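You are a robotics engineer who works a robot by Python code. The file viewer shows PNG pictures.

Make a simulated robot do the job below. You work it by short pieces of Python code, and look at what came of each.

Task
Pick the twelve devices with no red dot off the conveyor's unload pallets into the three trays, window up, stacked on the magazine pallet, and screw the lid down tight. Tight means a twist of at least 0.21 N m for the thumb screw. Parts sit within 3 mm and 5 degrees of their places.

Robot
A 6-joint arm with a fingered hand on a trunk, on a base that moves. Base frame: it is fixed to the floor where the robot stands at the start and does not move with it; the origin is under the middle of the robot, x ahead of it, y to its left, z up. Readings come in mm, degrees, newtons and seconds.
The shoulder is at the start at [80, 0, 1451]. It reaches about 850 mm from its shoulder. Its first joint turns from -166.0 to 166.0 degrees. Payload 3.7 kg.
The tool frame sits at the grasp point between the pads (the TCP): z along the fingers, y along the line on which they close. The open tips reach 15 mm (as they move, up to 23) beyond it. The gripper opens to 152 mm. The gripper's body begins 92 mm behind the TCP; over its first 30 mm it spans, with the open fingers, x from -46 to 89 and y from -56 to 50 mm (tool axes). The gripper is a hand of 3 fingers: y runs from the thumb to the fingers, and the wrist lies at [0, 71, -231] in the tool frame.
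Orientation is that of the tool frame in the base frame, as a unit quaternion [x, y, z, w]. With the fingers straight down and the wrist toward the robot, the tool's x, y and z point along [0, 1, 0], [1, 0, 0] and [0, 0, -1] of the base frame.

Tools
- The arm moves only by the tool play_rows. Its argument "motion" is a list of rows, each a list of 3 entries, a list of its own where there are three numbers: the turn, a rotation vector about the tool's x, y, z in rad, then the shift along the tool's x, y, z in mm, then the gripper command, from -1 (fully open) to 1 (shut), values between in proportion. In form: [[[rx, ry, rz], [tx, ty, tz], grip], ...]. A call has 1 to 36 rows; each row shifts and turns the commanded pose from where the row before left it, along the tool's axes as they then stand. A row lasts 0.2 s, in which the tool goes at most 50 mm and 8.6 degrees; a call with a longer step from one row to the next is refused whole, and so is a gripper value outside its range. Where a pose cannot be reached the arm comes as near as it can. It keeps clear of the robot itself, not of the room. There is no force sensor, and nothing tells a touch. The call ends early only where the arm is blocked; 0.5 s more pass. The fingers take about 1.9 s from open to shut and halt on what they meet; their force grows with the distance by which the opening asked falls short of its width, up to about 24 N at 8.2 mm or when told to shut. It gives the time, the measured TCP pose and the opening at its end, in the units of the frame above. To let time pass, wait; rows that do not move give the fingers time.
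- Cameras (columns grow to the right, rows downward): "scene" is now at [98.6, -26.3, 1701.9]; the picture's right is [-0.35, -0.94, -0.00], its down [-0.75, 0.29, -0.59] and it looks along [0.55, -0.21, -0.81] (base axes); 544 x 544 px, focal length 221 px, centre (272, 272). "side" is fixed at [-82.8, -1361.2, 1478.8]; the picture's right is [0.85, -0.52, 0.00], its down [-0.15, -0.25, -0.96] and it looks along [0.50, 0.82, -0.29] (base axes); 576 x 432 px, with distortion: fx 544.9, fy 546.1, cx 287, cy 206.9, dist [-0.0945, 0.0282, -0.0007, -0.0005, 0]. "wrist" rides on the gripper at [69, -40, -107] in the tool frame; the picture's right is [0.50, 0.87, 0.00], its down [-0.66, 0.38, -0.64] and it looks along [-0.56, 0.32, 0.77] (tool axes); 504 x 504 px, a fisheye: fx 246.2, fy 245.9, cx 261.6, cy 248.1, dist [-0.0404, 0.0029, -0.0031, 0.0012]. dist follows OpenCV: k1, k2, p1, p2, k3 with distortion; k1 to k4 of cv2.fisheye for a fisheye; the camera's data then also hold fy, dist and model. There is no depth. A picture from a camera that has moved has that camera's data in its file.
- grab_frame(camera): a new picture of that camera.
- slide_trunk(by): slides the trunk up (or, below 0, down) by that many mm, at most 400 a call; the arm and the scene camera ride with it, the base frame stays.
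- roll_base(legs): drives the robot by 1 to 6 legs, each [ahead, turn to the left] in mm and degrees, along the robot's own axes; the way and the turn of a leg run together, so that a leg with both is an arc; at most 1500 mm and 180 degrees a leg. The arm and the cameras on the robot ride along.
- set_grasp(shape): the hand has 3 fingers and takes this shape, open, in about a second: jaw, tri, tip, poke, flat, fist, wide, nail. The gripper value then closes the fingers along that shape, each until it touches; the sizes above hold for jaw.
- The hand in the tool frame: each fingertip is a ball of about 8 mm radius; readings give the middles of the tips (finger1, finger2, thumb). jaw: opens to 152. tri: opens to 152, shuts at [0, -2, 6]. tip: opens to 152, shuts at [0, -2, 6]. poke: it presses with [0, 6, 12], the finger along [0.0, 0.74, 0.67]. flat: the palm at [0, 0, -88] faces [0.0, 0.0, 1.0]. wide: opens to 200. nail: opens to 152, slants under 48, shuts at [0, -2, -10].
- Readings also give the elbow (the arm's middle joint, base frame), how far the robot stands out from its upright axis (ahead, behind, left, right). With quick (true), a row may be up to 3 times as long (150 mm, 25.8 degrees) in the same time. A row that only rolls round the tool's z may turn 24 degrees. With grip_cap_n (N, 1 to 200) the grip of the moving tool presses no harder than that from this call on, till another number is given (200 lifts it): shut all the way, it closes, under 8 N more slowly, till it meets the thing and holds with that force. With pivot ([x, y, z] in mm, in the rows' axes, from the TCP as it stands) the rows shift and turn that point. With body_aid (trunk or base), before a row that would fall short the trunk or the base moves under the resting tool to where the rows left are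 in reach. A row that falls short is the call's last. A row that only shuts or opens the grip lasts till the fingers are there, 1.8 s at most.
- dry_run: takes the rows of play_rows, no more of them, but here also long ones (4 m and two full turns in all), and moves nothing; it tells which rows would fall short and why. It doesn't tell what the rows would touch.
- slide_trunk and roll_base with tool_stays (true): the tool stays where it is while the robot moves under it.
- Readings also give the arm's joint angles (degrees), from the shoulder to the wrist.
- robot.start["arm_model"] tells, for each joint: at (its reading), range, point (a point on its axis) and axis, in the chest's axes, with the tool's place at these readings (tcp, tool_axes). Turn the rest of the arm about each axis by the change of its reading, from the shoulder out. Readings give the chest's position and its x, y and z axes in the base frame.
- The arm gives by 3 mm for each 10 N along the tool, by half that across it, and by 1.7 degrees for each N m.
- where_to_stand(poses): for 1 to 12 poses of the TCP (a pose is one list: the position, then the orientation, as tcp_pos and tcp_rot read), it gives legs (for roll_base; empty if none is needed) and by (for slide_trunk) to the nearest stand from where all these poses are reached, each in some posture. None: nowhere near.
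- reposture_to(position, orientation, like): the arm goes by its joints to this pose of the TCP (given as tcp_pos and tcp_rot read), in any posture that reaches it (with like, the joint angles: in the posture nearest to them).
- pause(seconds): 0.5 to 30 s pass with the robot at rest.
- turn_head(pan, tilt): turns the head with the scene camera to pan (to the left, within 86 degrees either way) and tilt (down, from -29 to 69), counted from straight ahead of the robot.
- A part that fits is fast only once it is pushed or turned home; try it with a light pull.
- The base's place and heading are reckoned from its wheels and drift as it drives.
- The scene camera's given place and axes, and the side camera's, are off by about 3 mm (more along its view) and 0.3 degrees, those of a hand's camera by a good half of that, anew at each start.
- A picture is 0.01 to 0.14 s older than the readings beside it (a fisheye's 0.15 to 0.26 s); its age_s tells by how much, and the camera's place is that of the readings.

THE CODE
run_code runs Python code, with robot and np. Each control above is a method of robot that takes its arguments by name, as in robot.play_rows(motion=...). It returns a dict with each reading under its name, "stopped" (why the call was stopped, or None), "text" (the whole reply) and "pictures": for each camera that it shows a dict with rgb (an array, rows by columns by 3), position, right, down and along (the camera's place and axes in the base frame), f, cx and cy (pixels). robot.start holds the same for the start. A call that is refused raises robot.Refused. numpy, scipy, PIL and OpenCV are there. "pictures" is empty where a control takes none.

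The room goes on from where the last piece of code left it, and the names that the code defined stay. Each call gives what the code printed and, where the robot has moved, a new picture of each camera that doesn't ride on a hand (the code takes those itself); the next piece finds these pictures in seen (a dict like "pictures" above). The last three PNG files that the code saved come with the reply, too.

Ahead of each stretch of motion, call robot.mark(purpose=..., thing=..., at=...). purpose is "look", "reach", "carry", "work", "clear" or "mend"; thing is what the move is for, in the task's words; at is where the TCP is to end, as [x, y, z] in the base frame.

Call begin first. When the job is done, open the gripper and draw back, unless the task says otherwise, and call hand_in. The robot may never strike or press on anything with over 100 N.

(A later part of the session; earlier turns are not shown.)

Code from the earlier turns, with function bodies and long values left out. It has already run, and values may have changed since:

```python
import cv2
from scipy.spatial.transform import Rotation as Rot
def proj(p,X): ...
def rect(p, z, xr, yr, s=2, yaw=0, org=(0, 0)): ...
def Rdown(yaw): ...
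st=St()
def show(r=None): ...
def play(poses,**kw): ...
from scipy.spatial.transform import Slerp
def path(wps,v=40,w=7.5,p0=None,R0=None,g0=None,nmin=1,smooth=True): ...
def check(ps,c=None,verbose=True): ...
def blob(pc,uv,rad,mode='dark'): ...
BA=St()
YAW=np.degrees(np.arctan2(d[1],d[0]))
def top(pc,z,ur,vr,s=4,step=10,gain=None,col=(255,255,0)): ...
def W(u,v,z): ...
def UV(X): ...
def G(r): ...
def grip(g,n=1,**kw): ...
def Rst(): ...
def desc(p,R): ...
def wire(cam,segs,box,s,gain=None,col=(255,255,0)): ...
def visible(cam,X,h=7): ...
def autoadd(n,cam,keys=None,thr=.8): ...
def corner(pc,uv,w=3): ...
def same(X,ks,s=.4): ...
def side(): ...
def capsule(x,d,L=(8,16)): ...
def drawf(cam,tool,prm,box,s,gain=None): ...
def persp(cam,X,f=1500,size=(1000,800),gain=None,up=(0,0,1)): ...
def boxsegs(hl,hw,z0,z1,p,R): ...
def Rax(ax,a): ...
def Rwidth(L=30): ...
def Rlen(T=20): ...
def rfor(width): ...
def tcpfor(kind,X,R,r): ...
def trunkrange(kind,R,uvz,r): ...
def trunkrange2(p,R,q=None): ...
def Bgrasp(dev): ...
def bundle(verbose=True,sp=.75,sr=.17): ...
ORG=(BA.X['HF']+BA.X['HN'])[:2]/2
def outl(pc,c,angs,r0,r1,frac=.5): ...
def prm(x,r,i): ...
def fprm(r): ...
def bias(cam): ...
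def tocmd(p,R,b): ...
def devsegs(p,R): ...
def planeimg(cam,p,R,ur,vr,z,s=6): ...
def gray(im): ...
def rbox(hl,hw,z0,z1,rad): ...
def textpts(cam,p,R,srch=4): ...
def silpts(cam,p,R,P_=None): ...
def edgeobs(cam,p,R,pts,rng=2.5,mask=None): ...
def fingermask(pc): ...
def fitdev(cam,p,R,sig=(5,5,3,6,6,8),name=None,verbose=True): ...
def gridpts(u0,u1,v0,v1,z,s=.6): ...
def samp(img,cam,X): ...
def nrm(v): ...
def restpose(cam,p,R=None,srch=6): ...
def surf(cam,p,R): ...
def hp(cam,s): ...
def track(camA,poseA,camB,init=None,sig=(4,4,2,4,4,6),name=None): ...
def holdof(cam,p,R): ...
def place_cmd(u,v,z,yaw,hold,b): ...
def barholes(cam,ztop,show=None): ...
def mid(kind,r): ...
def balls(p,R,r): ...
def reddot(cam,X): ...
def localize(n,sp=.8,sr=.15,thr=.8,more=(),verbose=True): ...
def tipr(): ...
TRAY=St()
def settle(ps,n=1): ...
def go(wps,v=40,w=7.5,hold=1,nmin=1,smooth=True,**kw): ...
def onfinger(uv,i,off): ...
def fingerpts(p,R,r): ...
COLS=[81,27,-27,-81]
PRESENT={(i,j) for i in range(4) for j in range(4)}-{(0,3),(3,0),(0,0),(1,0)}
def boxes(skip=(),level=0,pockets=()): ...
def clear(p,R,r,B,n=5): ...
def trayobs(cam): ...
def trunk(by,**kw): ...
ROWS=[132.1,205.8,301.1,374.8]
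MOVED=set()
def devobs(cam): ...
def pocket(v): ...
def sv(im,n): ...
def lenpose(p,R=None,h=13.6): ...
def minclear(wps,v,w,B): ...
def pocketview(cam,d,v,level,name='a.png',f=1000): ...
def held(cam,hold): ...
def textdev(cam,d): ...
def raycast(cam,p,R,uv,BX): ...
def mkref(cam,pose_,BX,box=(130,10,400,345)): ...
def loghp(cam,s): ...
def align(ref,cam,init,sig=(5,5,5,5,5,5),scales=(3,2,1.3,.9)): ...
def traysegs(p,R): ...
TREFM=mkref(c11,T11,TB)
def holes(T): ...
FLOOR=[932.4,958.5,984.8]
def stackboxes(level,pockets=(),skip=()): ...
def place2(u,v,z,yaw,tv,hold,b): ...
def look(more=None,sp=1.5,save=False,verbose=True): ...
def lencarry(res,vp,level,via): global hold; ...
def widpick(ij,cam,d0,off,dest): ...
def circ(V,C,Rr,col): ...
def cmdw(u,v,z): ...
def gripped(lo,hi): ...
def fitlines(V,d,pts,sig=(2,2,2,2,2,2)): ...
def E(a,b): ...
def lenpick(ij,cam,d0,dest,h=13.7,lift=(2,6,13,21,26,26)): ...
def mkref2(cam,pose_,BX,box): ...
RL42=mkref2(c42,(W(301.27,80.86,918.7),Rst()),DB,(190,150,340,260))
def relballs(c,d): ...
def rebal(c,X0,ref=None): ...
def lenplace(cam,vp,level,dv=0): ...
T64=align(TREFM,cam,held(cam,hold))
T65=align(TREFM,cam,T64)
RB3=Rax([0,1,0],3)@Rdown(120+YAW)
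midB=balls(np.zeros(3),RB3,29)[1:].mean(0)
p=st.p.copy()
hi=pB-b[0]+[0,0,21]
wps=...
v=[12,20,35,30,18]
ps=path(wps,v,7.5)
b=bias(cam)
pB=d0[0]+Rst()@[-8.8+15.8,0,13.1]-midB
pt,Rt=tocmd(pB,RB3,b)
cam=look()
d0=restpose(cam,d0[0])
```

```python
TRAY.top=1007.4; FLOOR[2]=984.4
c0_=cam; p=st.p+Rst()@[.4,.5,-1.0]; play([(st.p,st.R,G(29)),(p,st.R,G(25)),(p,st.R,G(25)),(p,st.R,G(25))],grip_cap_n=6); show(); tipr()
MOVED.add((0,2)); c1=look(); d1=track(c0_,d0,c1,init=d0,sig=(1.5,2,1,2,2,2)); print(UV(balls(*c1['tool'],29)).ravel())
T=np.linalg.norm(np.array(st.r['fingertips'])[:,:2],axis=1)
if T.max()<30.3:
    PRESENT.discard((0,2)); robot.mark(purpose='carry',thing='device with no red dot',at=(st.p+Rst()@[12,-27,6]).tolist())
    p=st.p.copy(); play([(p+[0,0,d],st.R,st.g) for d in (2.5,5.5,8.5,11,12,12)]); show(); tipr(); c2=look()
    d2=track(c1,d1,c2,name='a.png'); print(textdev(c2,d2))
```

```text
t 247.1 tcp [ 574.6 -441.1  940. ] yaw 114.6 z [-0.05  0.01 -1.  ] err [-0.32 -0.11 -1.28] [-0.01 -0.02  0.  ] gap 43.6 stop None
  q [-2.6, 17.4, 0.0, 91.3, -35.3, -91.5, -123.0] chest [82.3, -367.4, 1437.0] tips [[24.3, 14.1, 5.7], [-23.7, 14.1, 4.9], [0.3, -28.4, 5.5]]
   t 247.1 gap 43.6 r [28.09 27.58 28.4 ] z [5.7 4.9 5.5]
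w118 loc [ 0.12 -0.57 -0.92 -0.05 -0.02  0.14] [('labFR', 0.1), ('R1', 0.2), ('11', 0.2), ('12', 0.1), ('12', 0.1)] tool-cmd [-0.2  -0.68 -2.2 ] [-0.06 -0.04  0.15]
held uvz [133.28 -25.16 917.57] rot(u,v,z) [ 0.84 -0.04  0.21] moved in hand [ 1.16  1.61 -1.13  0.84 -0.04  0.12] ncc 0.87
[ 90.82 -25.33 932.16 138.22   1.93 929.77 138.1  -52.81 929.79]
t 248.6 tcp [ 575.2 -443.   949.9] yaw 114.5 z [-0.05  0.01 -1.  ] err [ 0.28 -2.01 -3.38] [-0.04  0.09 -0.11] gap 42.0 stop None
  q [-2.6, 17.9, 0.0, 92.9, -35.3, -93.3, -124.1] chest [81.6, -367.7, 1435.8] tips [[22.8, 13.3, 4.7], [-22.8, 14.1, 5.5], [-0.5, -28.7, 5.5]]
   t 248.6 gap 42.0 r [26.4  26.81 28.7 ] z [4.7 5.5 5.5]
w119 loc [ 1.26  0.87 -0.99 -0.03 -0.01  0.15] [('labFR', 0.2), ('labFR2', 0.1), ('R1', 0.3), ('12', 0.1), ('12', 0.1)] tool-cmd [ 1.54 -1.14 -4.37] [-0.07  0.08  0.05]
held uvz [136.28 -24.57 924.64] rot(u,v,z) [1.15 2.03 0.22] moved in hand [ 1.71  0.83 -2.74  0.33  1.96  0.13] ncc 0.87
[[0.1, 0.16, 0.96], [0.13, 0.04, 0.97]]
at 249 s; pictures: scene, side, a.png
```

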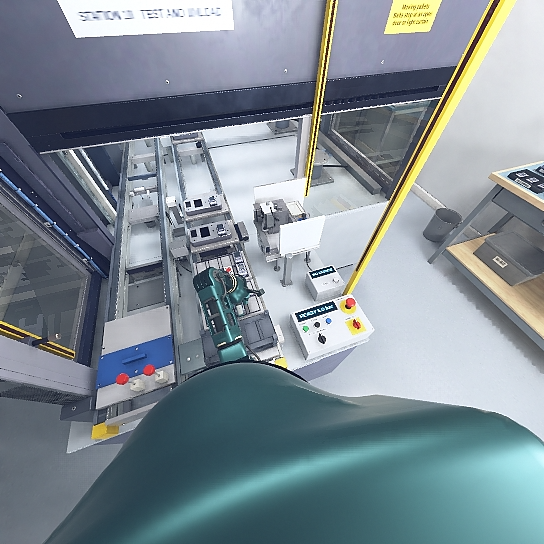

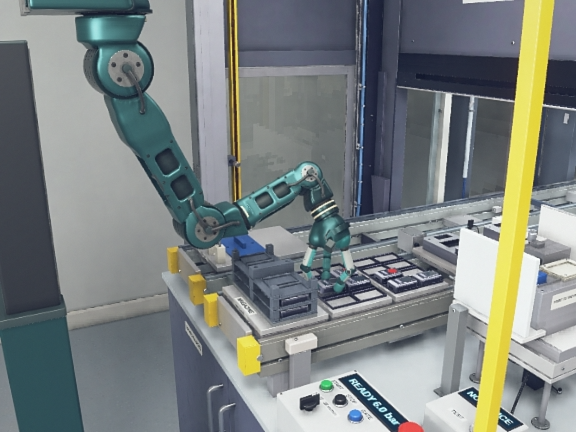

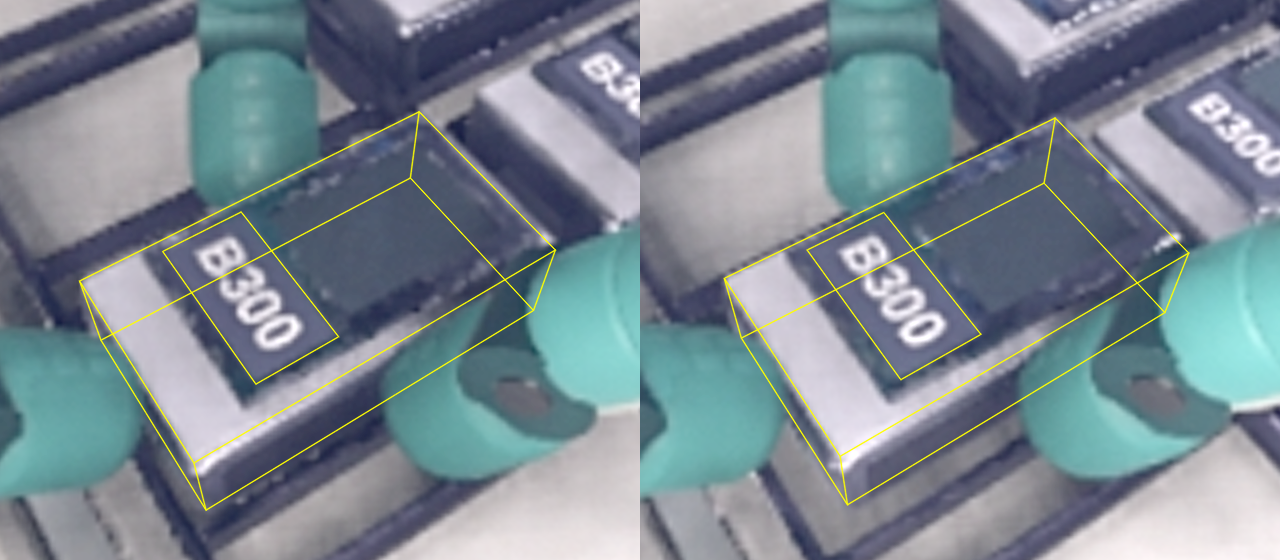

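```python
p=st.p.copy(); dx=Rst()@[1.5,-29,0]
go([(p+dx*.25+[0,0,1.5],None,None),(p+dx*.85+[0,0,1],None,None),(p+dx+[0,0,-1],None,None),(p+dx+[0,0,-4.2],None,None)],v=[9,10,5,3]); tipr()
c3=look(); d3=track(c2,d2,c3,sig=(1.5,2,1.5,2,2,2)); restpose(c3,W(136.5,-54,924.1))
robot.mark(purpose='clear',thing='device with no red dot',at=(st.p+[0,0,16]).tolist())
grip(G(33),2); tipr(); c4=look(); d4=restpose(c4,W(136.5,-54,924.1))
V=persp(c4,d4[0]+[0,0,10],1100,(1100,700),(10,210)); sv(wire(V,devsegs(*d4),(0,0,1100,700),1),'a.png')
```

```text
rows 7 maxerr 0.0 qmin [  -2.   18.    0.   93.  -35.  -94. -127.] qmax [   1.   18.    0.   94.  -34.  -91. -125.] lowest elbow [ 300. -385. 1122.]
t 250.5 tcp [ 572.6 -472.3  946.7] yaw 114.6 z [-0.05  0.   -1.  ] err [-1.22 -2.29 -2.38] [-0.12 -0.05  0.01] gap 41.9 stop None
  q [1.7, 17.7, 0.0, 92.4, -33.9, -90.3, -127.0] chest [81.4, -367.7, 1435.8] tips [[22.8, 13.3, 4.7], [-23.3, 12.5, 5.6], [-0.5, -28.7, 5.5]]
   t 250.5 gap 41.9 r [26.4  26.44 28.7 ] z [4.7 5.6 5.5]
w120 loc [ 1.11  0.2  -0.26 -0.05  0.03  0.01] [('R1', 0.3), ('12', 0.1), ('12', 0.1)] tool-cmd [-0.11 -2.1  -2.64] [-0.17 -0.02  0.02]
held uvz [136.89 -54.21 922.56] rot(u,v,z) [1.83 0.49 0.45] moved in hand [ 0.29  0.33  0.37  0.78 -1.43  0.23] ncc 0.89
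rest uvz [136.77 -55.75 924.1 ] rot(u,v,z) [0.   0.   0.05] ncc 0.97 seen 1.00
t 251.9 tcp [ 573.4 -471.7  946.3] yaw 114.6 z [-0.06  0.01 -1.  ] err [-0.42 -1.69 -2.78] [0.05 0.22 0.  ] gap 51.7 stop None
  q [1.7, 17.8, 0.0, 92.2, -33.9, -90.3, -127.0] chest [81.8, -367.8, 1435.8] tips [[28.0, 16.2, 4.2], [-29.8, 17.2, 5.8], [-0.7, -32.9, 5.9]]
   t 251.9 gap 51.7 r [32.35 34.41 32.91] z [4.2 5.8 5.9]
w121 loc [ 0.44 -0.37 -0.71 -0.05  0.03  0.04] [('R1', 0.3), ('12', 0.1), ('12', 0.1)] tool-cmd [ 0.02 -2.06 -3.5 ] [0.01 0.26 0.04]
rest uvz [136.94 -55.72 924.1 ] rot(u,v,z) [ 0.    0.   -0.04] ncc 0.97 seen 1.00
at 252 s; pictures: scene, side, a.png
```

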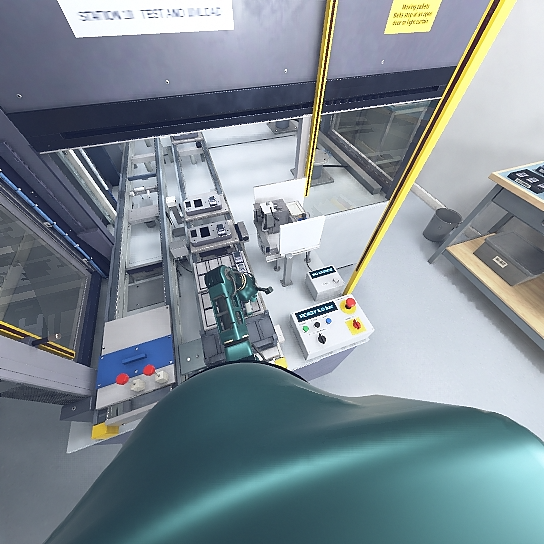

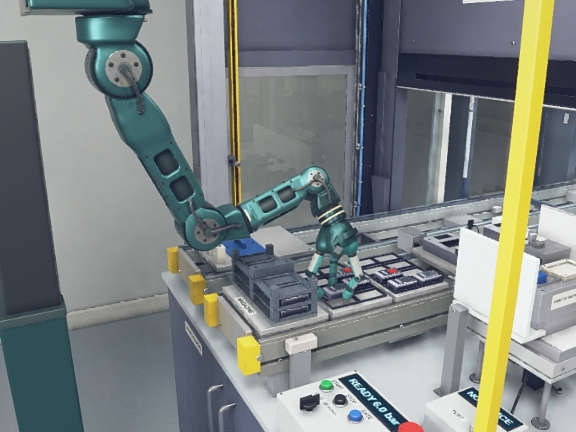

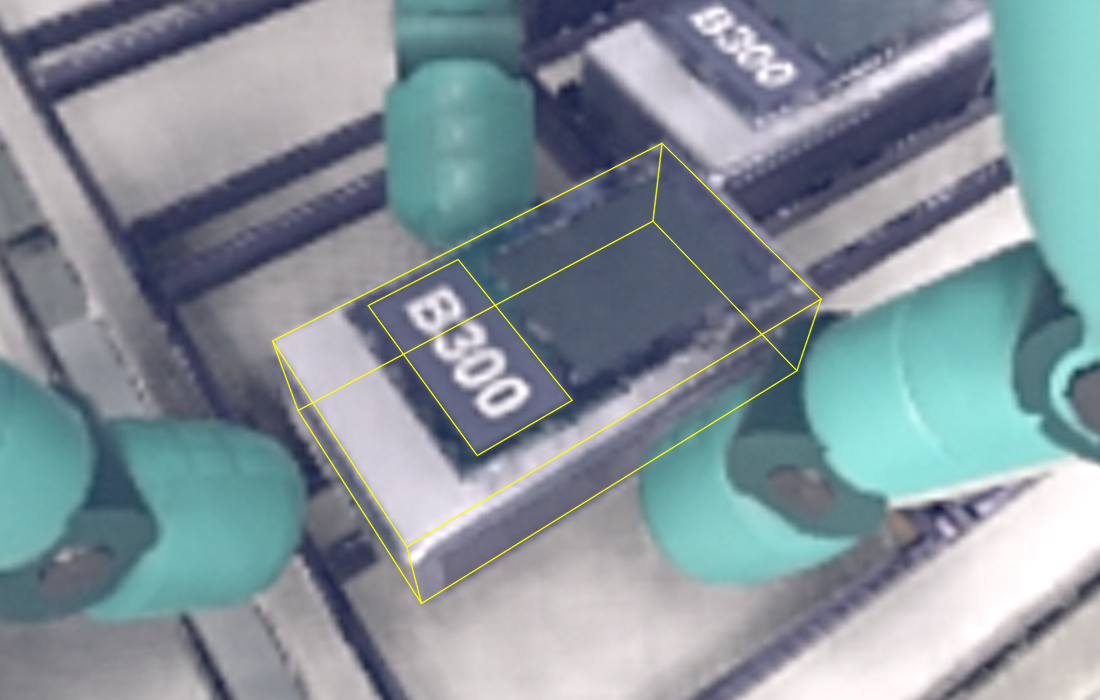

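```python
def devbox(B,d,name='loose'):
    c=UV(d[0]); B[name]=(c+[-31.3,-17.3,0],c+[31.3,17.3,17.3]); B[name+'w']=(c+[-21.3,-14.3,0],c+[29.4,14.3,19.9]); return B
dA=d4; OFF=6.0; b=(np.array([.3,-1.5,-3.6]),np.eye(3))
pg,R=lenpose(dA[0]+Rst()@[0,-OFF,0],h=11.3); pt=pg-b[0]; p=st.p.copy(); Rm=Slerp([0,1],Rot.from_matrix([st.R,R]))
wps=[(p+Rst()@[1,0,17],None,None),(p+Rst()@[9,4,30],Rm(.35).as_matrix(),G(38)),(pt+[0,0,25],Rm(.85).as_matrix(),G(48.7)),(pt+[0,0,17],R,G(48.7))]; v=[10,20,20,10]
BB=devbox(stackboxes(2),dA); ps=path(wps,v,7.5); check(ps); print([clear(p_+b[0],R_,[46-38*g_]*3,BB,1)[0][:3] for p_,R_,g_ in ps]); print(clear(pg,R,[48.7]*3,BB,5))
```

```text
rows 9 maxerr 0.0 qmin [   1.   17.    0.   93.  -34.  -93. -158.] qmax [  19.   19.    0.  101.   11.  -83. -128.] lowest elbow [ 287. -424. 1120.]
[(2.9, 'loose', 2), (4.4, 'loose', 2), (8.6, 'loose', 2), (10.9, 'loosew', 2), (10.0, 'loosew', 2), (8.4, 'loosew', 2), (9.6, 'loosew', 2), (8.9, 'loosew', 2), (6.5, 'loose', 0)]
[(2.9, 'loose', 0, 0.0), (4.8, 'loosew', 2, 0.0), (9.4, 'd12', 2, 0.0), (12.5, 'win12', 2, 0.0), (16.0, 'stack', 0, 2.0)]
at 252 s; pictures: none, as the robot has not moved
```

```python
def lendeep(dev,cam,off,h,dest):
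    """from the hover: measure, go down, correct, close, lift a little"""
    d=align(RL42,cam,dev,sig=(3,3,1.5,.3,.3,1),scales=(2,1.4,1,.7)); b=bias(cam)
    pg,R=lenpose(d[0]+d[1]@[0,-off,0],Rax([0,0,1],np.degrees(Rot.from_matrix(Rst().T@d[1]).as_rotvec())[2])@Rst(),h=h); pt,Rt=tocmd(pg,R,b); H=st.p[2]-pt[2]
    play([(pt+[0,0,H*s],Rt,st.g) for s in (.7,.4,.15,0,0)]); show()
    c=look(); d=align(RL42,c,d,sig=(3,3,2,.5,.5,1),scales=(1.5,1,.7)); rel=(balls(*c['tool'],44.5)[[0,2]]-d[0])@d[1]; e=np.array([0,-off,h])-rel.mean(0); print('rel',rel.ravel(),'e',e)
    if np.abs(e).max()>2.8: return None
    p=st.p+Rst()@e; play([(p,st.R,G(33))]*3,grip_cap_n=6); tipr(); c1=look(verbose=False); d1=align(RL42,c1,d,sig=(2,2,2,2,2,2),scales=(1.5,1,.7)); print('rel',((balls(*c1['tool'],44.5)[[0,2]]-d1[0])@d1[1]).ravel())
    T=np.linalg.norm(np.array(st.r['fingertips'])[:,:2],axis=1)
    if not(41<T[0]<46.5 and 41<T[2]<46.5): return None
    robot.mark(purpose='carry',thing='device with no red dot',at=dest.tolist())
    p=st.p.copy(); play([(p+[0,0,z],st.R,st.g) for z in (2,6,11,16,19,19)]); gripped(84,90); c2=look()
    d2=track(c1,d1,c2,sig=(1.5,2,1.5,3,3,3),name='a.png'); print(textdev(c2,d2),textdev(c2,held(c2,holdof(c1,*d1)))); return c2,d2
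robot.mark(purpose='reach',thing='device with no red dot',at=pg.tolist())
go(wps,v); tipr(); cam=look()
res=lendeep(dA,cam,OFF,11.3,lenpose(W(*pocket(95.4-OFF),FLOOR[2]),h=11.3)[0])
```

```text
rows 10 maxerr 0.0 qmin [   1.   17.    0.   93.  -34.  -93. -158.] qmax [  19.   19.    0.  101.   11.  -83. -128.] lowest elbow [ 287. -424. 1120.]
t 254.6 tcp [ 586.1 -461.   970.1] yaw 147.2 z [ 0.03  0.42 -0.91] err [-0.71 -0.87 -4.  ] [ 0.08  0.25 -0.05] gap 81.3 stop None
  q [19.1, 17.1, 0.0, 97.0, 11.5, -82.3, -158.2] chest [81.7, -367.7, 1435.8] tips [[41.5, 24.2, 6.0], [-41.7, 24.1, 5.7], [-0.2, -49.0, 6.3]]
   t 254.6 gap 81.3 r [48.04 48.16 49.  ] z [6.  5.7 6.3]
w122 loc [ 1.4  -0.6   0.93 -0.12 -0.1   0.13] [('labFL', 0.2), ('R1', 0.2), ('R2', 0.1), ('23', 0.1), ('23', 0.1)] tool-cmd [ 0.69 -1.47 -3.07] [-0.03  0.15  0.08]
align uvz [136.99 -56.97 925.64] rot(u,v,z) [-0.16 -0.72 -0.97] dx [ 0.05 -1.25  1.54 -0.16 -0.72 -0.93] ncc 0.53 30063
t 255.7 tcp [ 585.1 -462.4  956.3] yaw 146.3 z [ 0.04  0.42 -0.91] err [-1.45 -0.96 -1.82] [0.03 0.44 0.12] gap 81.3 stop None
  q [19.2, 16.1, 0.0, 94.8, 11.1, -79.1, -157.9] chest [81.7, -367.7, 1435.8] tips [[41.5, 24.2, 6.0], [-41.7, 24.1, 5.7], [-0.2, -49.0, 6.3]]
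w123 loc [ 0.39 -0.72 -1.73 -0.03 -0.04  0.03] [('labFL', 0.1), ('R1', 0.1), ('R2', 0.1)] tool-cmd [-1.05 -1.68 -3.55] [0.   0.4  0.15]
align uvz [136.91 -56.71 925.27] rot(u,v,z) [-0.04 -0.79 -0.35] dx [-0.08  0.26 -0.37  0.11 -0.07  0.62] ncc 0.68 29901
rel [-42.39  -6.25  11.96  39.17  -7.04  10.48] e [1.61 0.64 0.08]
   t 256.8 gap 67.3 r [43.12 31.68 45.  ] z [5.8 3.8 6.2]
align uvz [137.13 -54.18 925.14] rot(u,v,z) [ 1.   -0.43 -0.96] dx [ 0.22  2.53 -0.13  1.05  0.36 -0.6 ] ncc 0.67 29752
rel [-40.53  -7.94  10.67  41.05  -8.12   9.78]
   held [43.12 31.44 42.8 ]
w125 loc [ 0.73 -0.47 -1.91 -0.14 -0.07  0.14] [('labFL', 0.2), ('R1', 0.2), ('R2', 0.1), ('23', 0.2), ('23', 0.1)] tool-cmd [-0.77 -1.53 -5.72] [-0.07  0.31  0.09]
held uvz [136.47 -54.71 943.39] rot(u,v,z) [0.39 0.12 0.14] moved in hand [-0.33 -0.25  0.09 -0.52  0.59  0.99] ncc 0.74
[[-0.04, -0.32, 0.93], [-0.04, 0.1, 0.91]] [[-0.41, -0.46, 0.92], [-0.25, 0.08, 0.9]]
at 258 s; pictures: scene, side, a.png
```

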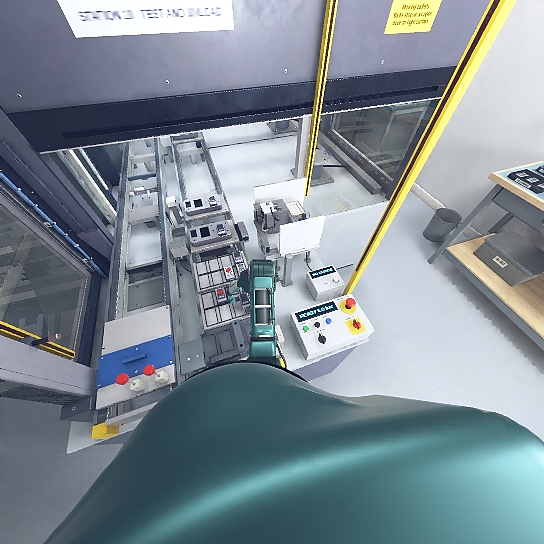

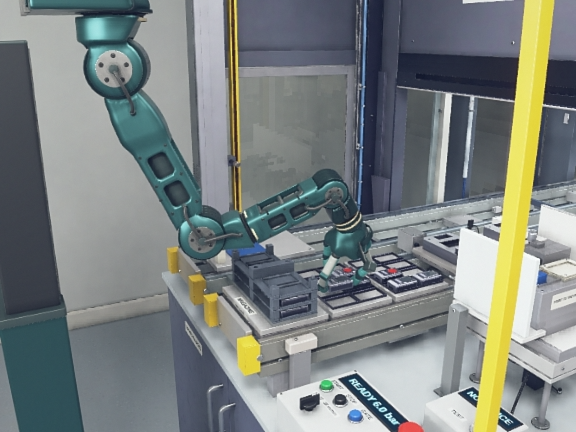

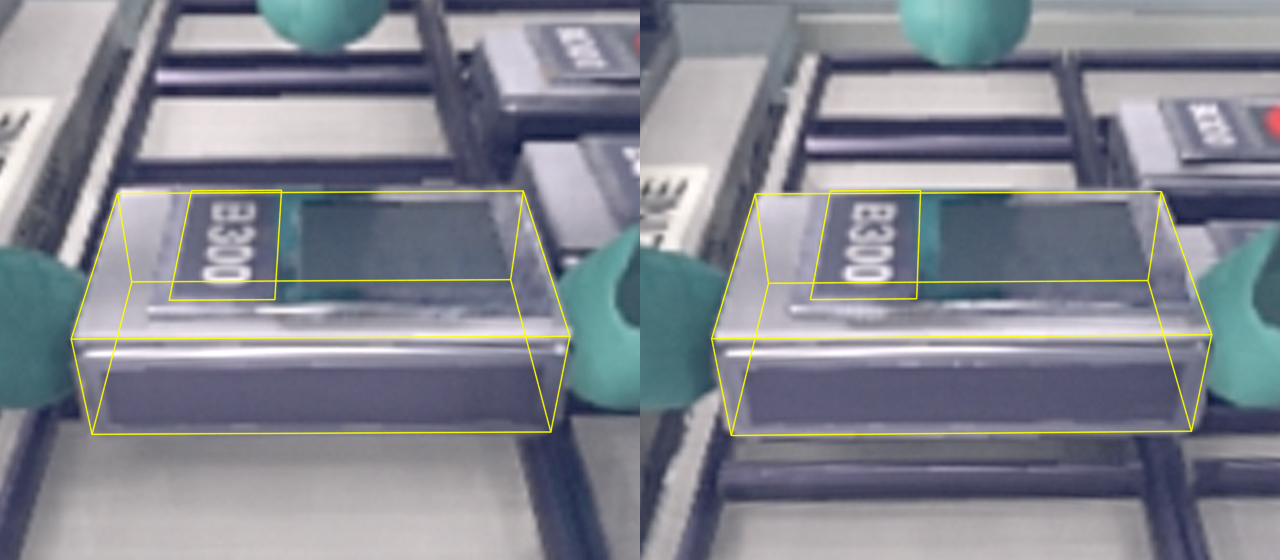

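```python
c2,d2=res; hold=holdof(c2,*d2); b=(np.array([.8,-1.4,-1.2]),np.eye(3))
pt,Rt=place_cmd(*pocket(95.4),FLOOR[2]+11,TRAY.yaw,hold,b)
wps=[(st.p+Rst()@[2,6,30],None,None),(pt+Rst()@[112,-75,22],Rt,None),(pt+Rst()@[45,-15,30],Rt,None),(pt+Rst()@[3,0,22],Rt,None),(pt,Rt,None)]; v=[22,40,40,25,10]
ps=path(wps,v); check(ps); print([(clear(p_+b[0],R_,[43.5,32,43.5],stackboxes(2),1)[0][:3],UV(p_+b[0]+R_@hold[0]).round().tolist()) for p_,R_,g_ in ps])
```

```text
rows 11 maxerr 0.0 qmin [  -8.   -2.    0.   99.   -5. -106. -156.] qmax [  19.   19.    0.  138.   11.  -85. -134.] lowest elbow [ 184. -371. 1093.]
[((22.5, 'post1-1', 0), [140.0, -54.0, 957.0]), ((30.7, 'post1-1', 0), [140.0, -49.0, 975.0]), ((37.9, 'bar', 0), [133.0, -26.0, 998.0]), ((21.9, 'bar', 0), [115.0, 15.0, 1016.0]), ((29.3, 'bar', 0), [89.0, 48.0, 1022.0]), ((37.8, 'post11', 0), [55.0, 75.0, 1025.0]), ((26.7, 'post11', 2), [25.0, 89.0, 1024.0]), ((11.9, 'pin-1', 0), [4.0, 95.0, 1018.0]), ((7.3, 'pin-1', 0), [1.0, 95.0, 1010.0]), ((2.3, 'post-11', 0), [0.0, 95.0, 1001.0]), ((1.8, 'post-11', 0), [0.0, 95.0, 995.0])]
at 258 s; pictures: none, as the robot has not moved
```

```python
wps=wps[:3]+[(pt+Rst()@[6,-1,23],Rt,None),(pt+[0,0,10],Rt,None)]
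go(wps,v); gripped(84,90); cam=look([trayobs,devobs],1.2); print(barholes(cam,TRAY.top)); d3=held(cam,hold); print(desc(*d3),textdev(cam,d3)); print(UV(balls(*cam['tool'],43.5)).ravel())
pocketview(cam,d3,95.4,2,f=800)
sv(top(cam,FLOOR[2]+4.5,(-70,70),(-20,130),6,gain=(20,180)),'b.png')
```

```text
rows 12 maxerr 0.0 qmin [  -8.   -1.    0.   99.   -5. -106. -156.] qmax [  19.   19.    0.  138.   11.  -84. -134.] lowest elbow [ 191. -370. 1094.]
t 260.9 tcp [ 463.4 -300.  1031.4] yaw 145.7 z [ 0.04  0.41 -0.91] err [-1.07 -0.81 -3.23] [-0.12  0.26  0.1 ] gap 66.0 stop None
  q [-7.5, -1.6, 0.0, 137.1, -4.6, -102.1, -134.2] chest [81.8, -367.6, 1435.8] tips [[37.2, 21.8, 5.8], [-27.0, 16.1, 3.9], [-0.6, -42.8, 6.2]]
   held [43.12 31.44 42.8 ]
w126 loc [0. 0. 0. 0. 0. 0.] [] tool-cmd [-1.07 -0.81 -3.23] [-0.12  0.26  0.1 ]
{}
uvz [  -1.75   95.75 1003.4 ] rot(u,v,z) [-0.14  0.25 -0.3 ] [[0.08, -0.32, 0.89], [0.05, 0.16, 0.91]]
[ -41.16   89.44 1013.91    0.44  151.4  1042.3    38.66   87.47 1013.53]
at 261 s; pictures: scene, side, a.png, b.png
```

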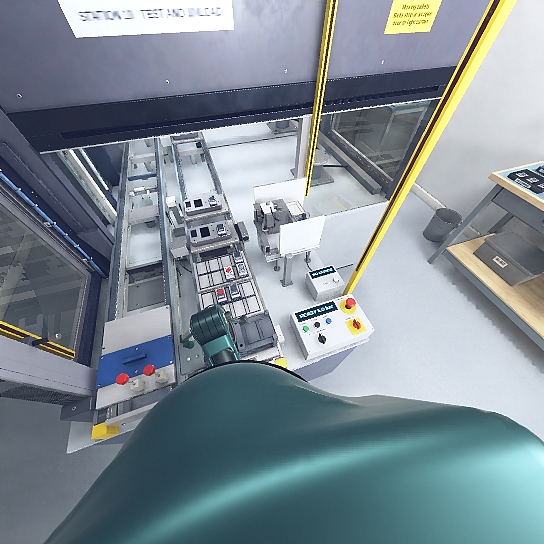

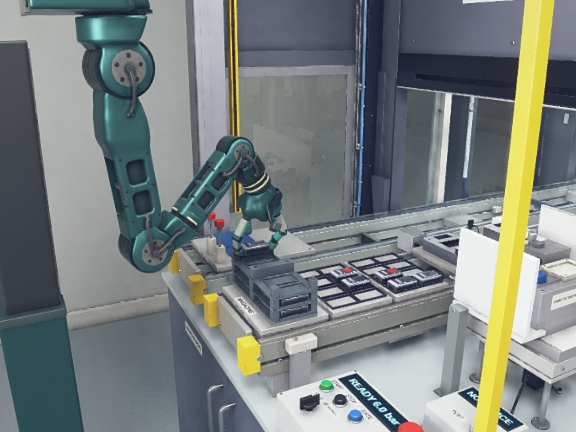

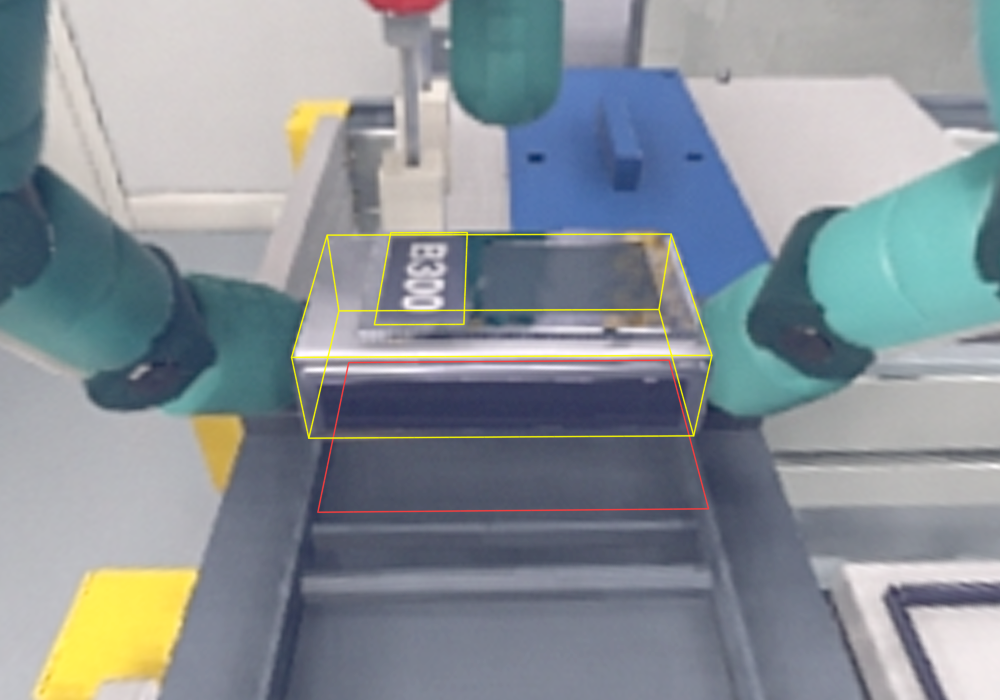

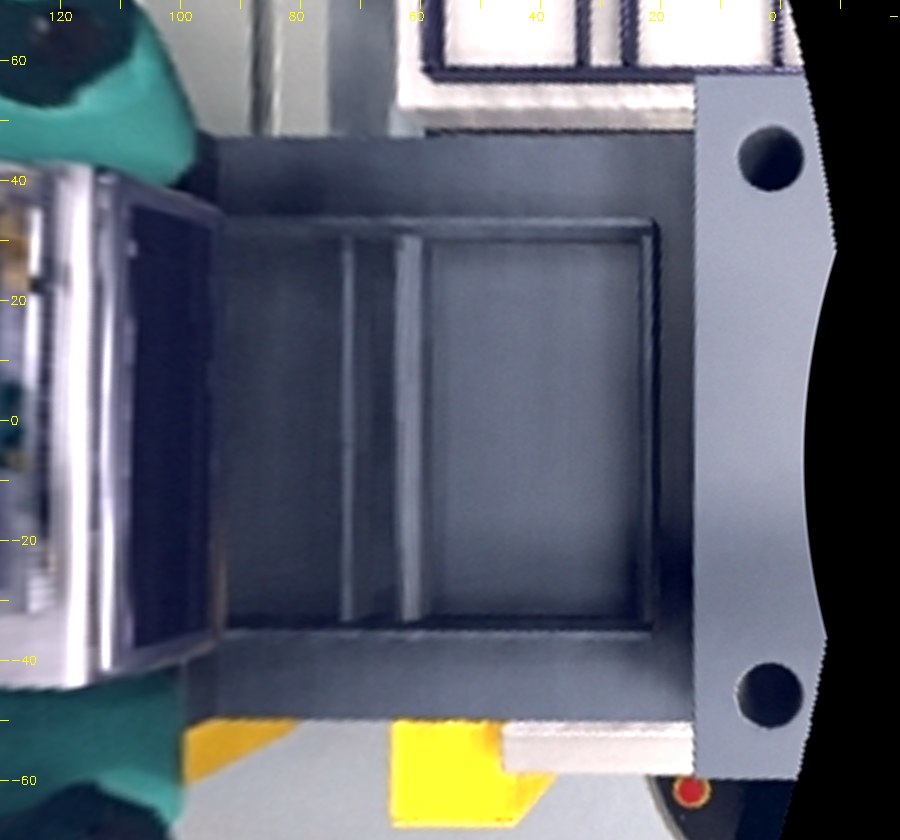

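```python
def barholes(cam,ztop,show=None):
    out={}
    for k,u in (('TF',38.1),('TN',-38.1)):
        uv=proj(cam,[W(u+a,c,ztop) for a in(-4.5,4.5) for c in(-4.5,4.5)])
        if np.hypot(uv[:,0]-261.6,uv[:,1]-248.1).max()>262 or uv.min()<0 or uv.max()>503: continue
        t=np.ones((66,66),np.float32); cv2.circle(t,(33,33),26,0,-1); t=cv2.GaussianBlur(t,(0,0),2)
        g=gray(rect(cam,ztop,(u-10,u+10),(-10,10),6,YAW,ORG)); m=cv2.matchTemplate(cv2.GaussianBlur(g,(0,0),1.5),t,cv2.TM_CCOEFF_NORMED); i,j=np.unravel_index(m.argmax(),m.shape)
        if m[i,j]>.6: out[k]=np.array([u+10-(i+33)/6,10-(j+33)/6,m[i,j]])
    return out
def lidobs(cam):
    out=[]; mask=fingermask(cam)
    for k in ('LF','LN'):
        uv=proj(cam,BA.X[k])[0]
        if visible(cam,BA.X[k],4) and not mask[int(uv[1]),int(uv[0])]: out.append((k,BA.X[k],blob(cam,uv,5,'dark')))
    return out
print(barholes(cam,TRAY.top))
cam=localize('w126',more=[trayobs,lidobs],sp=1.8); d3=held(cam,hold); print(desc(*d3),UV(balls(*cam['tool'],43.5)).ravel())
sv(top(cam,FLOOR[2]+4.5,(-60,60),(0,110),8,step=5,gain=(20,180)),'b.png')
```

```text
{'TF': array([35.27, -0.83,  0.98]), 'TN': array([-38.6 ,  -0.67,   0.99])}
w126 loc [ 1.25  0.34  2.68 -0.06  0.06  0.  ] [('TF', 0.4), ('TN', 0.4), ('LF', 0.1), ('LN', 0.3)] tool-cmd [ 0.19 -0.48 -0.55] [-0.18  0.32  0.1 ]
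uvz [  -0.56   96.16 1006.09] rot(u,v,z) [-0.21  0.3  -0.3 ] [ -39.96   89.86 1016.65    1.66  151.86 1044.93   39.86   87.9  1016.19]
at 261 s; pictures: b.png
```

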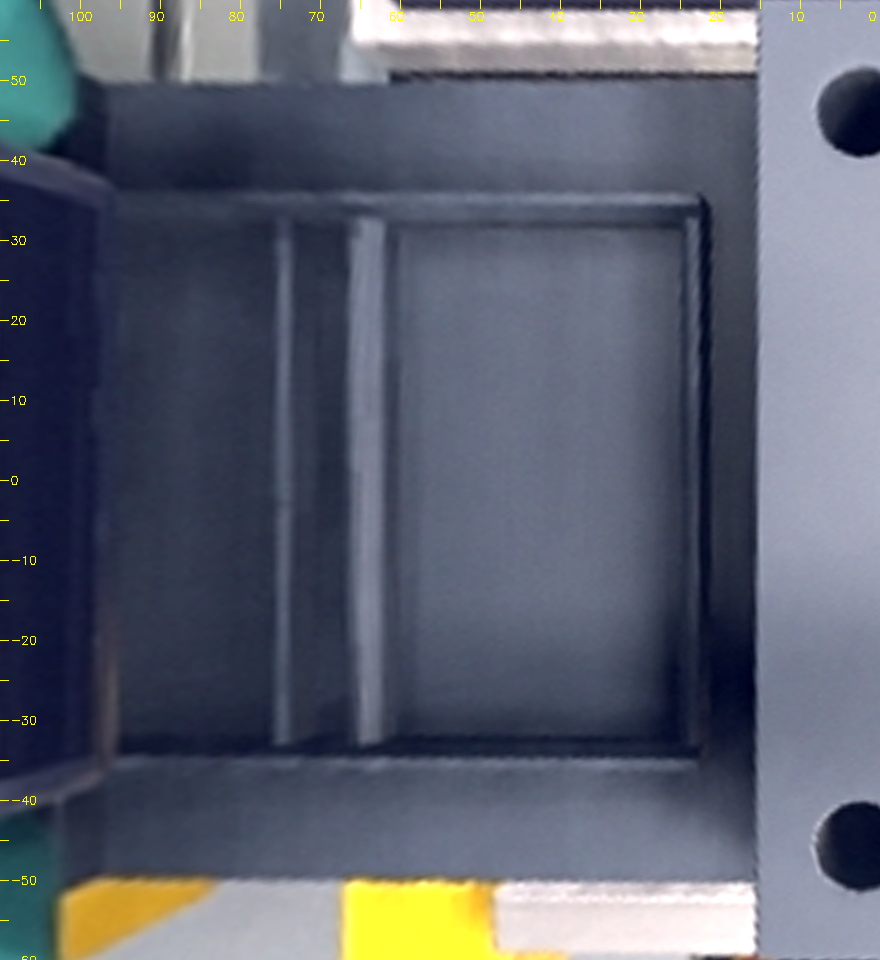

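```python
b=bias(cam); pt,Rt=place_cmd(*pocket(95.2),FLOOR[2]+.6,TRAY.yaw,hold,b)
play([(pt+[0,0,d],Rt,st.g) for d in (18,13,8.5,4.5,1.5,0,0)]); show(); cam=look([trayobs,lidobs],1.8); d4=held(cam,hold); td=textdev(cam,d4); print(desc(*d4),td)
pocketview(cam,d4,95.4,2,f=1000)
```

```text
t 262.8 tcp [ 463.5 -301.1 1014.1] yaw 145.7 z [ 0.05  0.42 -0.91] err [-1.56 -0.79  0.52] [0.22 0.35 0.06] gap 66.4 stop None
  q [-6.8, -3.7, 0.0, 134.3, -3.8, -97.2, -134.1] chest [81.6, -367.1, 1437.2] tips [[37.2, 21.8, 5.8], [-27.0, 16.1, 3.9], [-0.6, -42.8, 6.2]]
w127 loc [ 1.01  0.31 -1.56 -0.18  0.08  0.1 ] [('TF', 0.4), ('TN', 0.4), ('LF', 0.4), ('LN', 4.5)] tool-cmd [-0.55 -0.48 -1.04] [0.04 0.43 0.16]
uvz [ -0.53  95.23 984.47] rot(u,v,z) [ 0.21  0.14 -0.35] [[-0.17, 0.32, 0.89], [-0.17, 0.33, 0.91]]
at 263 s; pictures: scene, side, a.png
```

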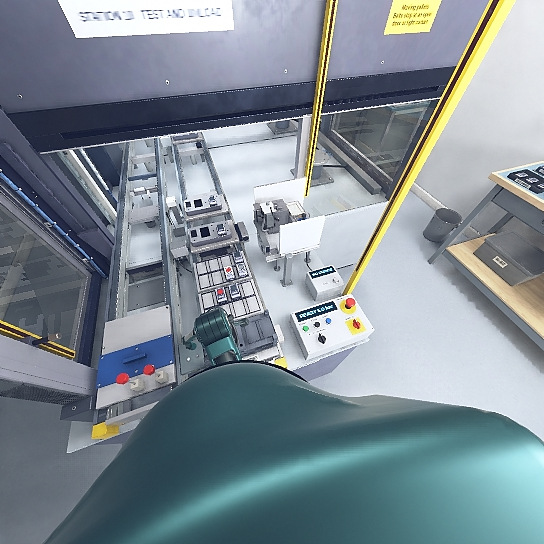

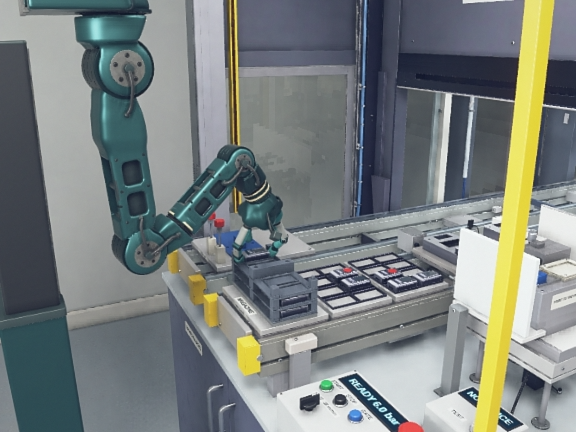

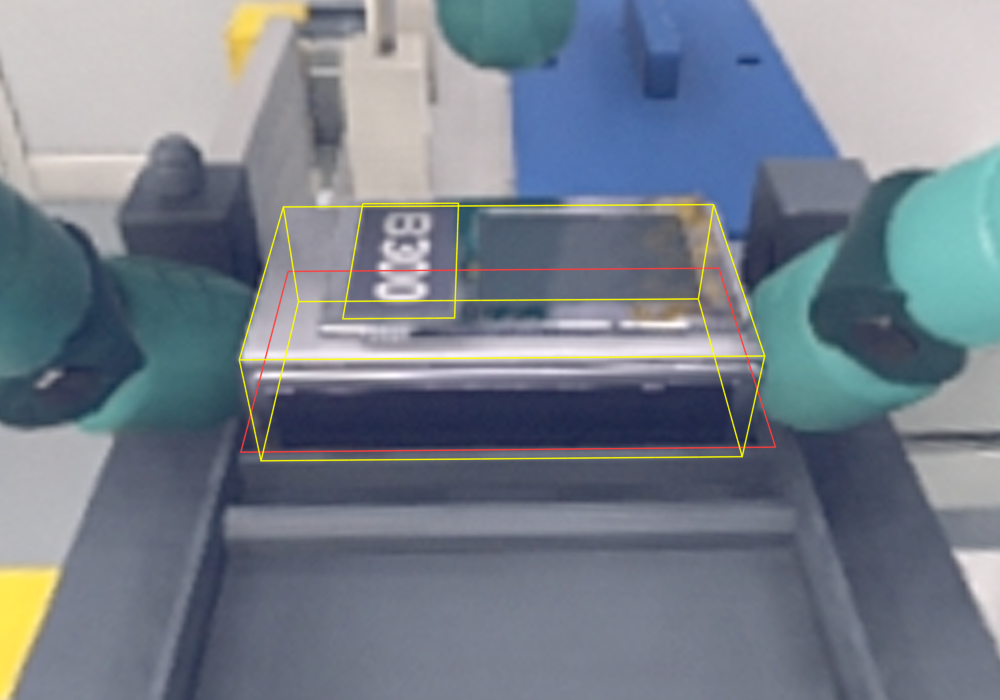

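```python
robot.mark(purpose='clear',thing='device with no red dot',at=(st.p+[0,0,35]).tolist())
grip(G(48.5),2); tipr(); cam=look([trayobs],1.8); d5=restpose(cam,W(*pocket(95.4),FLOOR[2])); pocketview(cam,d5,95.4,2,f=1000,name='b.png')
e=UV(d5[0])[:2]-pocket(95.4); print(e)
if np.abs(e).max()<2.2:
    FILLED=[95.4]
    pg,R=lenpose(W(ROWS[1],COLS[2],918.7),Rax([0,1,0],1)@Rst(),h=14.1); b=(np.array([.6,-1.2,-3.4]),np.eye(3)); hi=pg+[0,0,22]-b[0]; p=st.p.copy()
    wps=[(p+Rst()@[0,-1,18],None,None),(p+Rst()@[10,-4,40],None,None),(W(125,45,1050),R,None),(hi+Rst()@[-8,10,24],R,G(48.7)),(hi,R,G(48.7))]; v=[12,22,45,40,18]
    ps=path(wps,v,8); cl=[clear(p_,R_,[49]*3,stackboxes(2,FILLED),1)[0][:3] for p_,R_,g_ in ps]; print(cl)
    robot.mark(purpose='reach',thing='device with no red dot',at=pg.tolist())
    if min(c_[0] for c_ in cl)>1.5:
        go(wps,v,8); tipr(); cam=look(save=True); d0=restpose(cam,W(ROWS[1],COLS[2],918.7)); print(UV(balls(*cam['tool'],44.5)).ravel())
```

```text
t 264.5 tcp [ 462.9 -301.6 1012.3] yaw 145.7 z [ 0.05  0.41 -0.91] err [-2.16 -1.29 -1.28] [-0.1   0.18  0.12] gap 79.0 stop None
  q [-6.9, -3.9, 0.0, 134.3, -3.9, -96.7, -134.0] chest [82.0, -367.4, 1437.1] tips [[40.9, 24.2, 6.0], [-39.3, 21.9, 5.2], [0.6, -49.5, 5.6]]
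   t 264.5 gap 79.0 r [47.52 44.99 49.5 ] z [6.  5.2 5.6]
w128 loc [ 2.98  1.18 -0.15  0.   -0.   -0.01] [('TF', 0.0), ('TN', 0.0)] tool-cmd [ 0.81 -0.11 -1.42] [-0.09  0.18  0.11]
rest uvz [  0.7   94.95 984.4 ] rot(u,v,z) [ 0.    0.   -0.86] ncc 0.89 seen 1.00
[ 0.44 -0.45]
[(2.7, 'in95.4', 0), (2.8, 'in95.4', 0), (8.9, 'in95.4', 0), (20.3, 'in95.4', 0), (20.8, 'in95.4', 0), (29.0, 'in95.4', 0), (27.1, 'bar', 0), (41.0, 'bar', 0), (59.7, 'bar', 0), (38.1, 'win12', 2), (24.7, 'win12', 2), (16.7, 'win12', 2), (13.1, 'win12', 2)]
rows 14 maxerr 0.0 qmin [  -7.   -3.    0.   81.   -4. -106. -152.] qmax [  12.   28.    0.  138.    8.  -76. -134.] lowest elbow [ 176. -371. 1094.]
t 267.6 tcp [ 656.5 -433.3  972.6] yaw 147.3 z [ 0.02  0.42 -0.91] err [-2.01 -1.26 -3.69] [-0.02  0.01  0.12] gap 80.4 stop None
  q [12.0, 27.5, 0.0, 80.7, 7.7, -76.2, -152.5] chest [82.6, -367.6, 1436.6] tips [[42.2, 24.3, 5.9], [-41.3, 23.7, 6.1], [0.6, -49.5, 5.6]]
   t 267.6 gap 80.4 r [48.7  47.62 49.5 ] z [5.9 6.1 5.6]
w129 loc [ 1.75  0.19 -1.37  0.02  0.23  0.15] [('labFR', 0.2), ('labFR2', 0.1), ('R2', 0.1), ('12', 0.2), ('12', 0.2), ('22', 0.1), ('22', 0.1), ('23', 0.1), ('23', 0.1)] tool-cmd [-0.27 -1.07 -5.06] [-0.    0.24  0.27]
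rest uvz [205.75 -26.99 918.7 ] rot(u,v,z) [ 0.    0.   -0.27] ncc 0.96 seen 1.00
[164.15 -27.15 954.03 205.27  37.08 982.97 245.71 -26.77 952.26]
at 268 s; pictures: scene, side, b.png, w129.png
```

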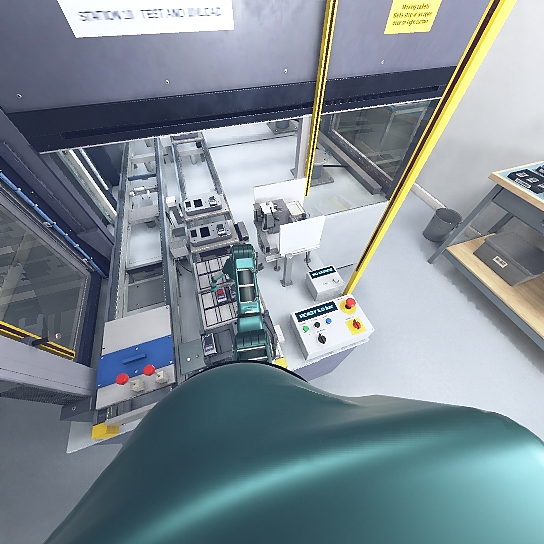

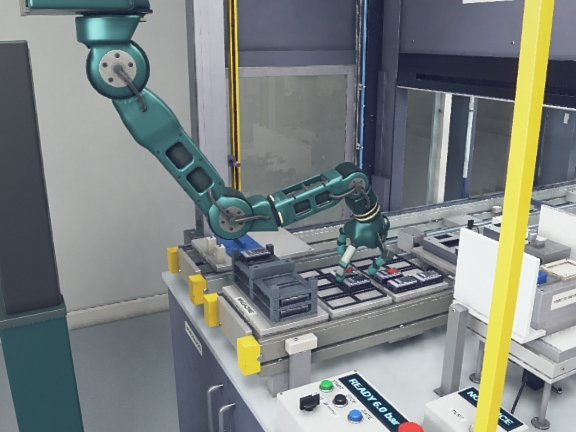

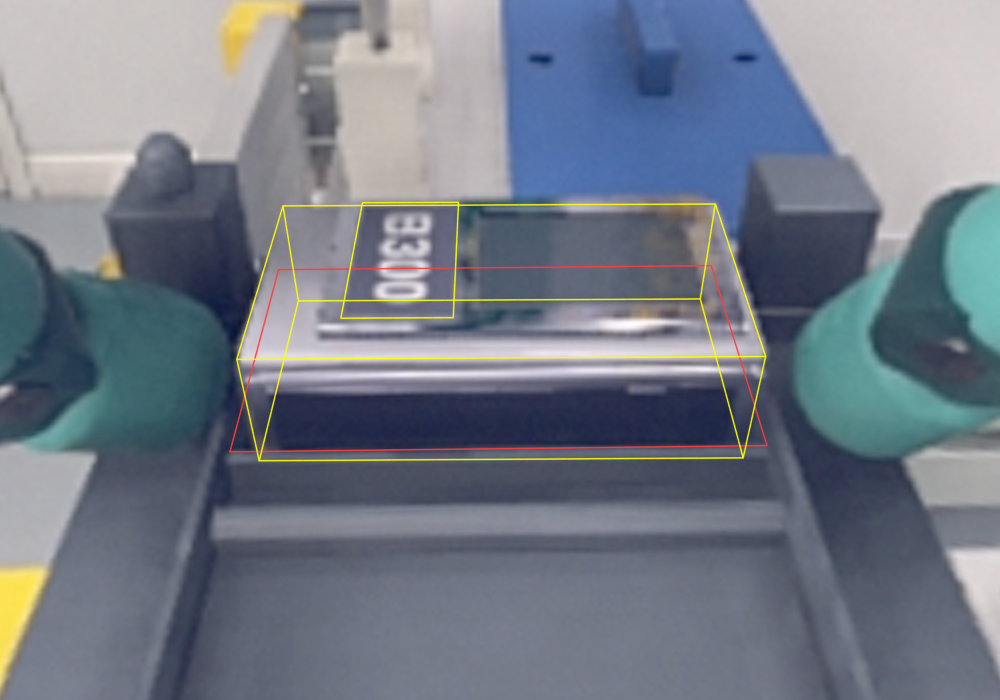

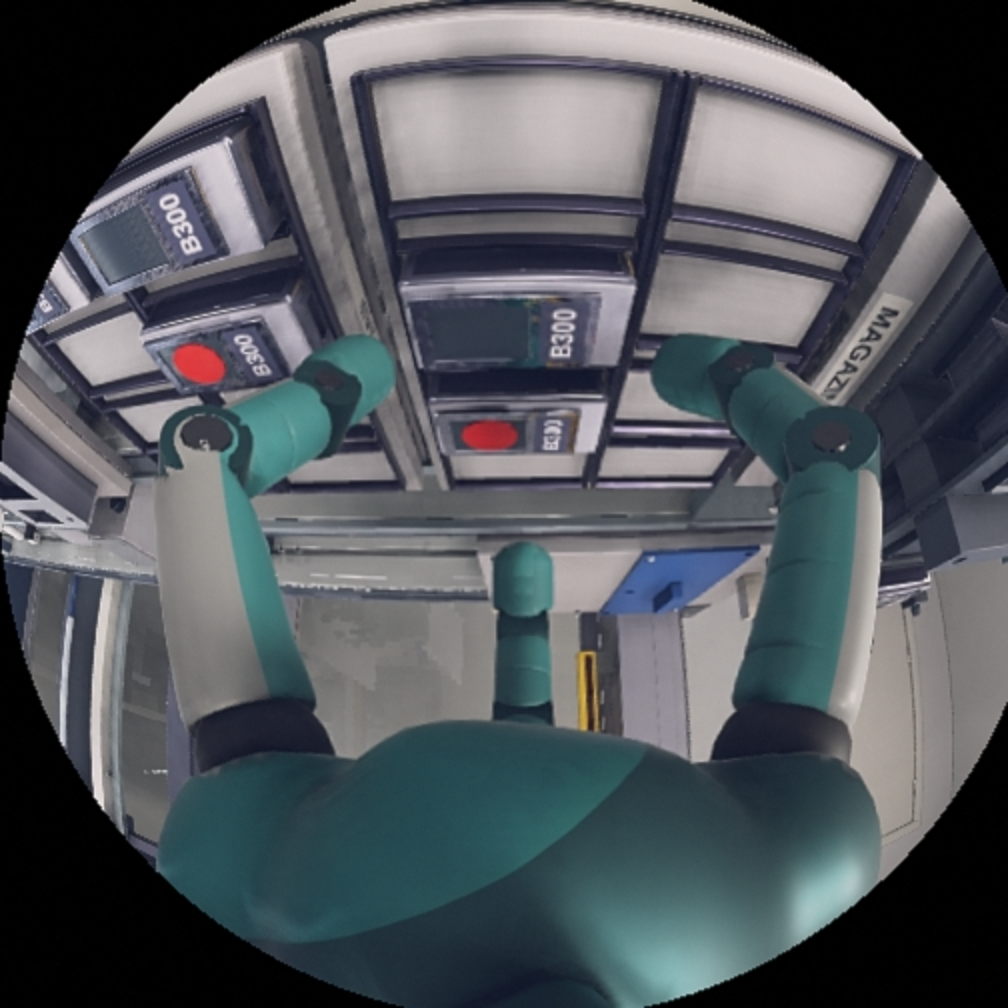

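```python
b=bias(cam); pg,R=lenpose(d0[0]+Rst()@[-1,0,0],Rax([0,1,0],1)@Rst(),h=14.2); pt,Rt=tocmd(pg,R,b)
play([(pt+[0,0,d],Rt,st.g) for d in (13,7.5,3,1,0,0)]); show()
c0_=look(); d0=restpose(c0_,d0[0]); rel=(balls(*c0_['tool'],44.5)[[0,2]]-d0[0])@Rst(); print(rel.ravel()); dd,rel2=rebal(c0_,d0[0])
e=np.array([-1,0,14.9-rel[0,2]])-[*rel.mean(0)[:2],0]; print(e)
if np.abs(e).max()<2.5:
    p=st.p+Rst()@e; play([(p,st.R,G(33))]*3,grip_cap_n=6); tipr(); MOVED.add((1,2)); c1=look(); d1,rel=rebal(c1,d0[0])
    V=persp(c1,d1[0]+[0,0,10],1100,(1100,600),(10,210)); sv(V['rgb'],'a.png')
```

```text
t 268.9 tcp [ 656.5 -433.8  953. ] yaw 146.7 z [ 0.02  0.42 -0.91] err [-1.84 -1.73 -3.06] [-0.11  0.31 -0.13] gap 80.4 stop None
  q [12.0, 26.9, 0.0, 77.3, 7.5, -72.1, -152.6] chest [82.6, -367.6, 1436.6] tips [[42.2, 24.3, 5.9], [-41.3, 23.7, 6.1], [0.6, -49.5, 5.6]]
w130 loc [ 2.18  0.38 -1.95  0.02  0.13  0.16] [('labFR', 0.1), ('labFR2', 0.1), ('R1', 0.4), ('12', 0.2), ('12', 0.2), ('23', 0.0), ('23', 0.0)] tool-cmd [ 0.35 -1.36 -5.01] [-0.09  0.44  0.04]
rest uvz [205.74 -27.04 918.7 ] rot(u,v,z) [ 0.    0.   -0.03] ncc 0.92 seen 1.00
[-41.26  -0.05  15.13  40.3   -0.38  13.44]
align uvz [205.9  -27.47 919.16] rot(u,v,z) [ 0.33 -0.37 -0.49] dx [ 0.17 -0.43  0.46  0.33 -0.37 -0.49] ncc 0.69 29982
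   balls rel [-41.43   0.38  14.67  40.13   0.05  12.98]
[-0.52  0.22 -0.23]
   t 270.1 gap 67.0 r [43.54 33.06 44.5 ] z [6.  6.1 5.9]
w131 loc [ 0.22 -0.89 -0.17 -0.02 -0.04  0.06] [('labFR', 0.1), ('labFR2', 0.0), ('23', 0.1), ('23', 0.1)] tool-cmd [ 0.28 -2.08 -4.6 ] [-0.13  0.27 -0.06]
align uvz [204.79 -27.7  920.02] rot(u,v,z) [-0.14 -0.79  0.06] dx [-0.95 -0.66  1.32 -0.14 -0.79  0.06] ncc 0.70 29579
   balls rel [-40.81   0.16  13.88  40.75  -0.31  12.43]
at 270 s; pictures: scene, side, a.png
```

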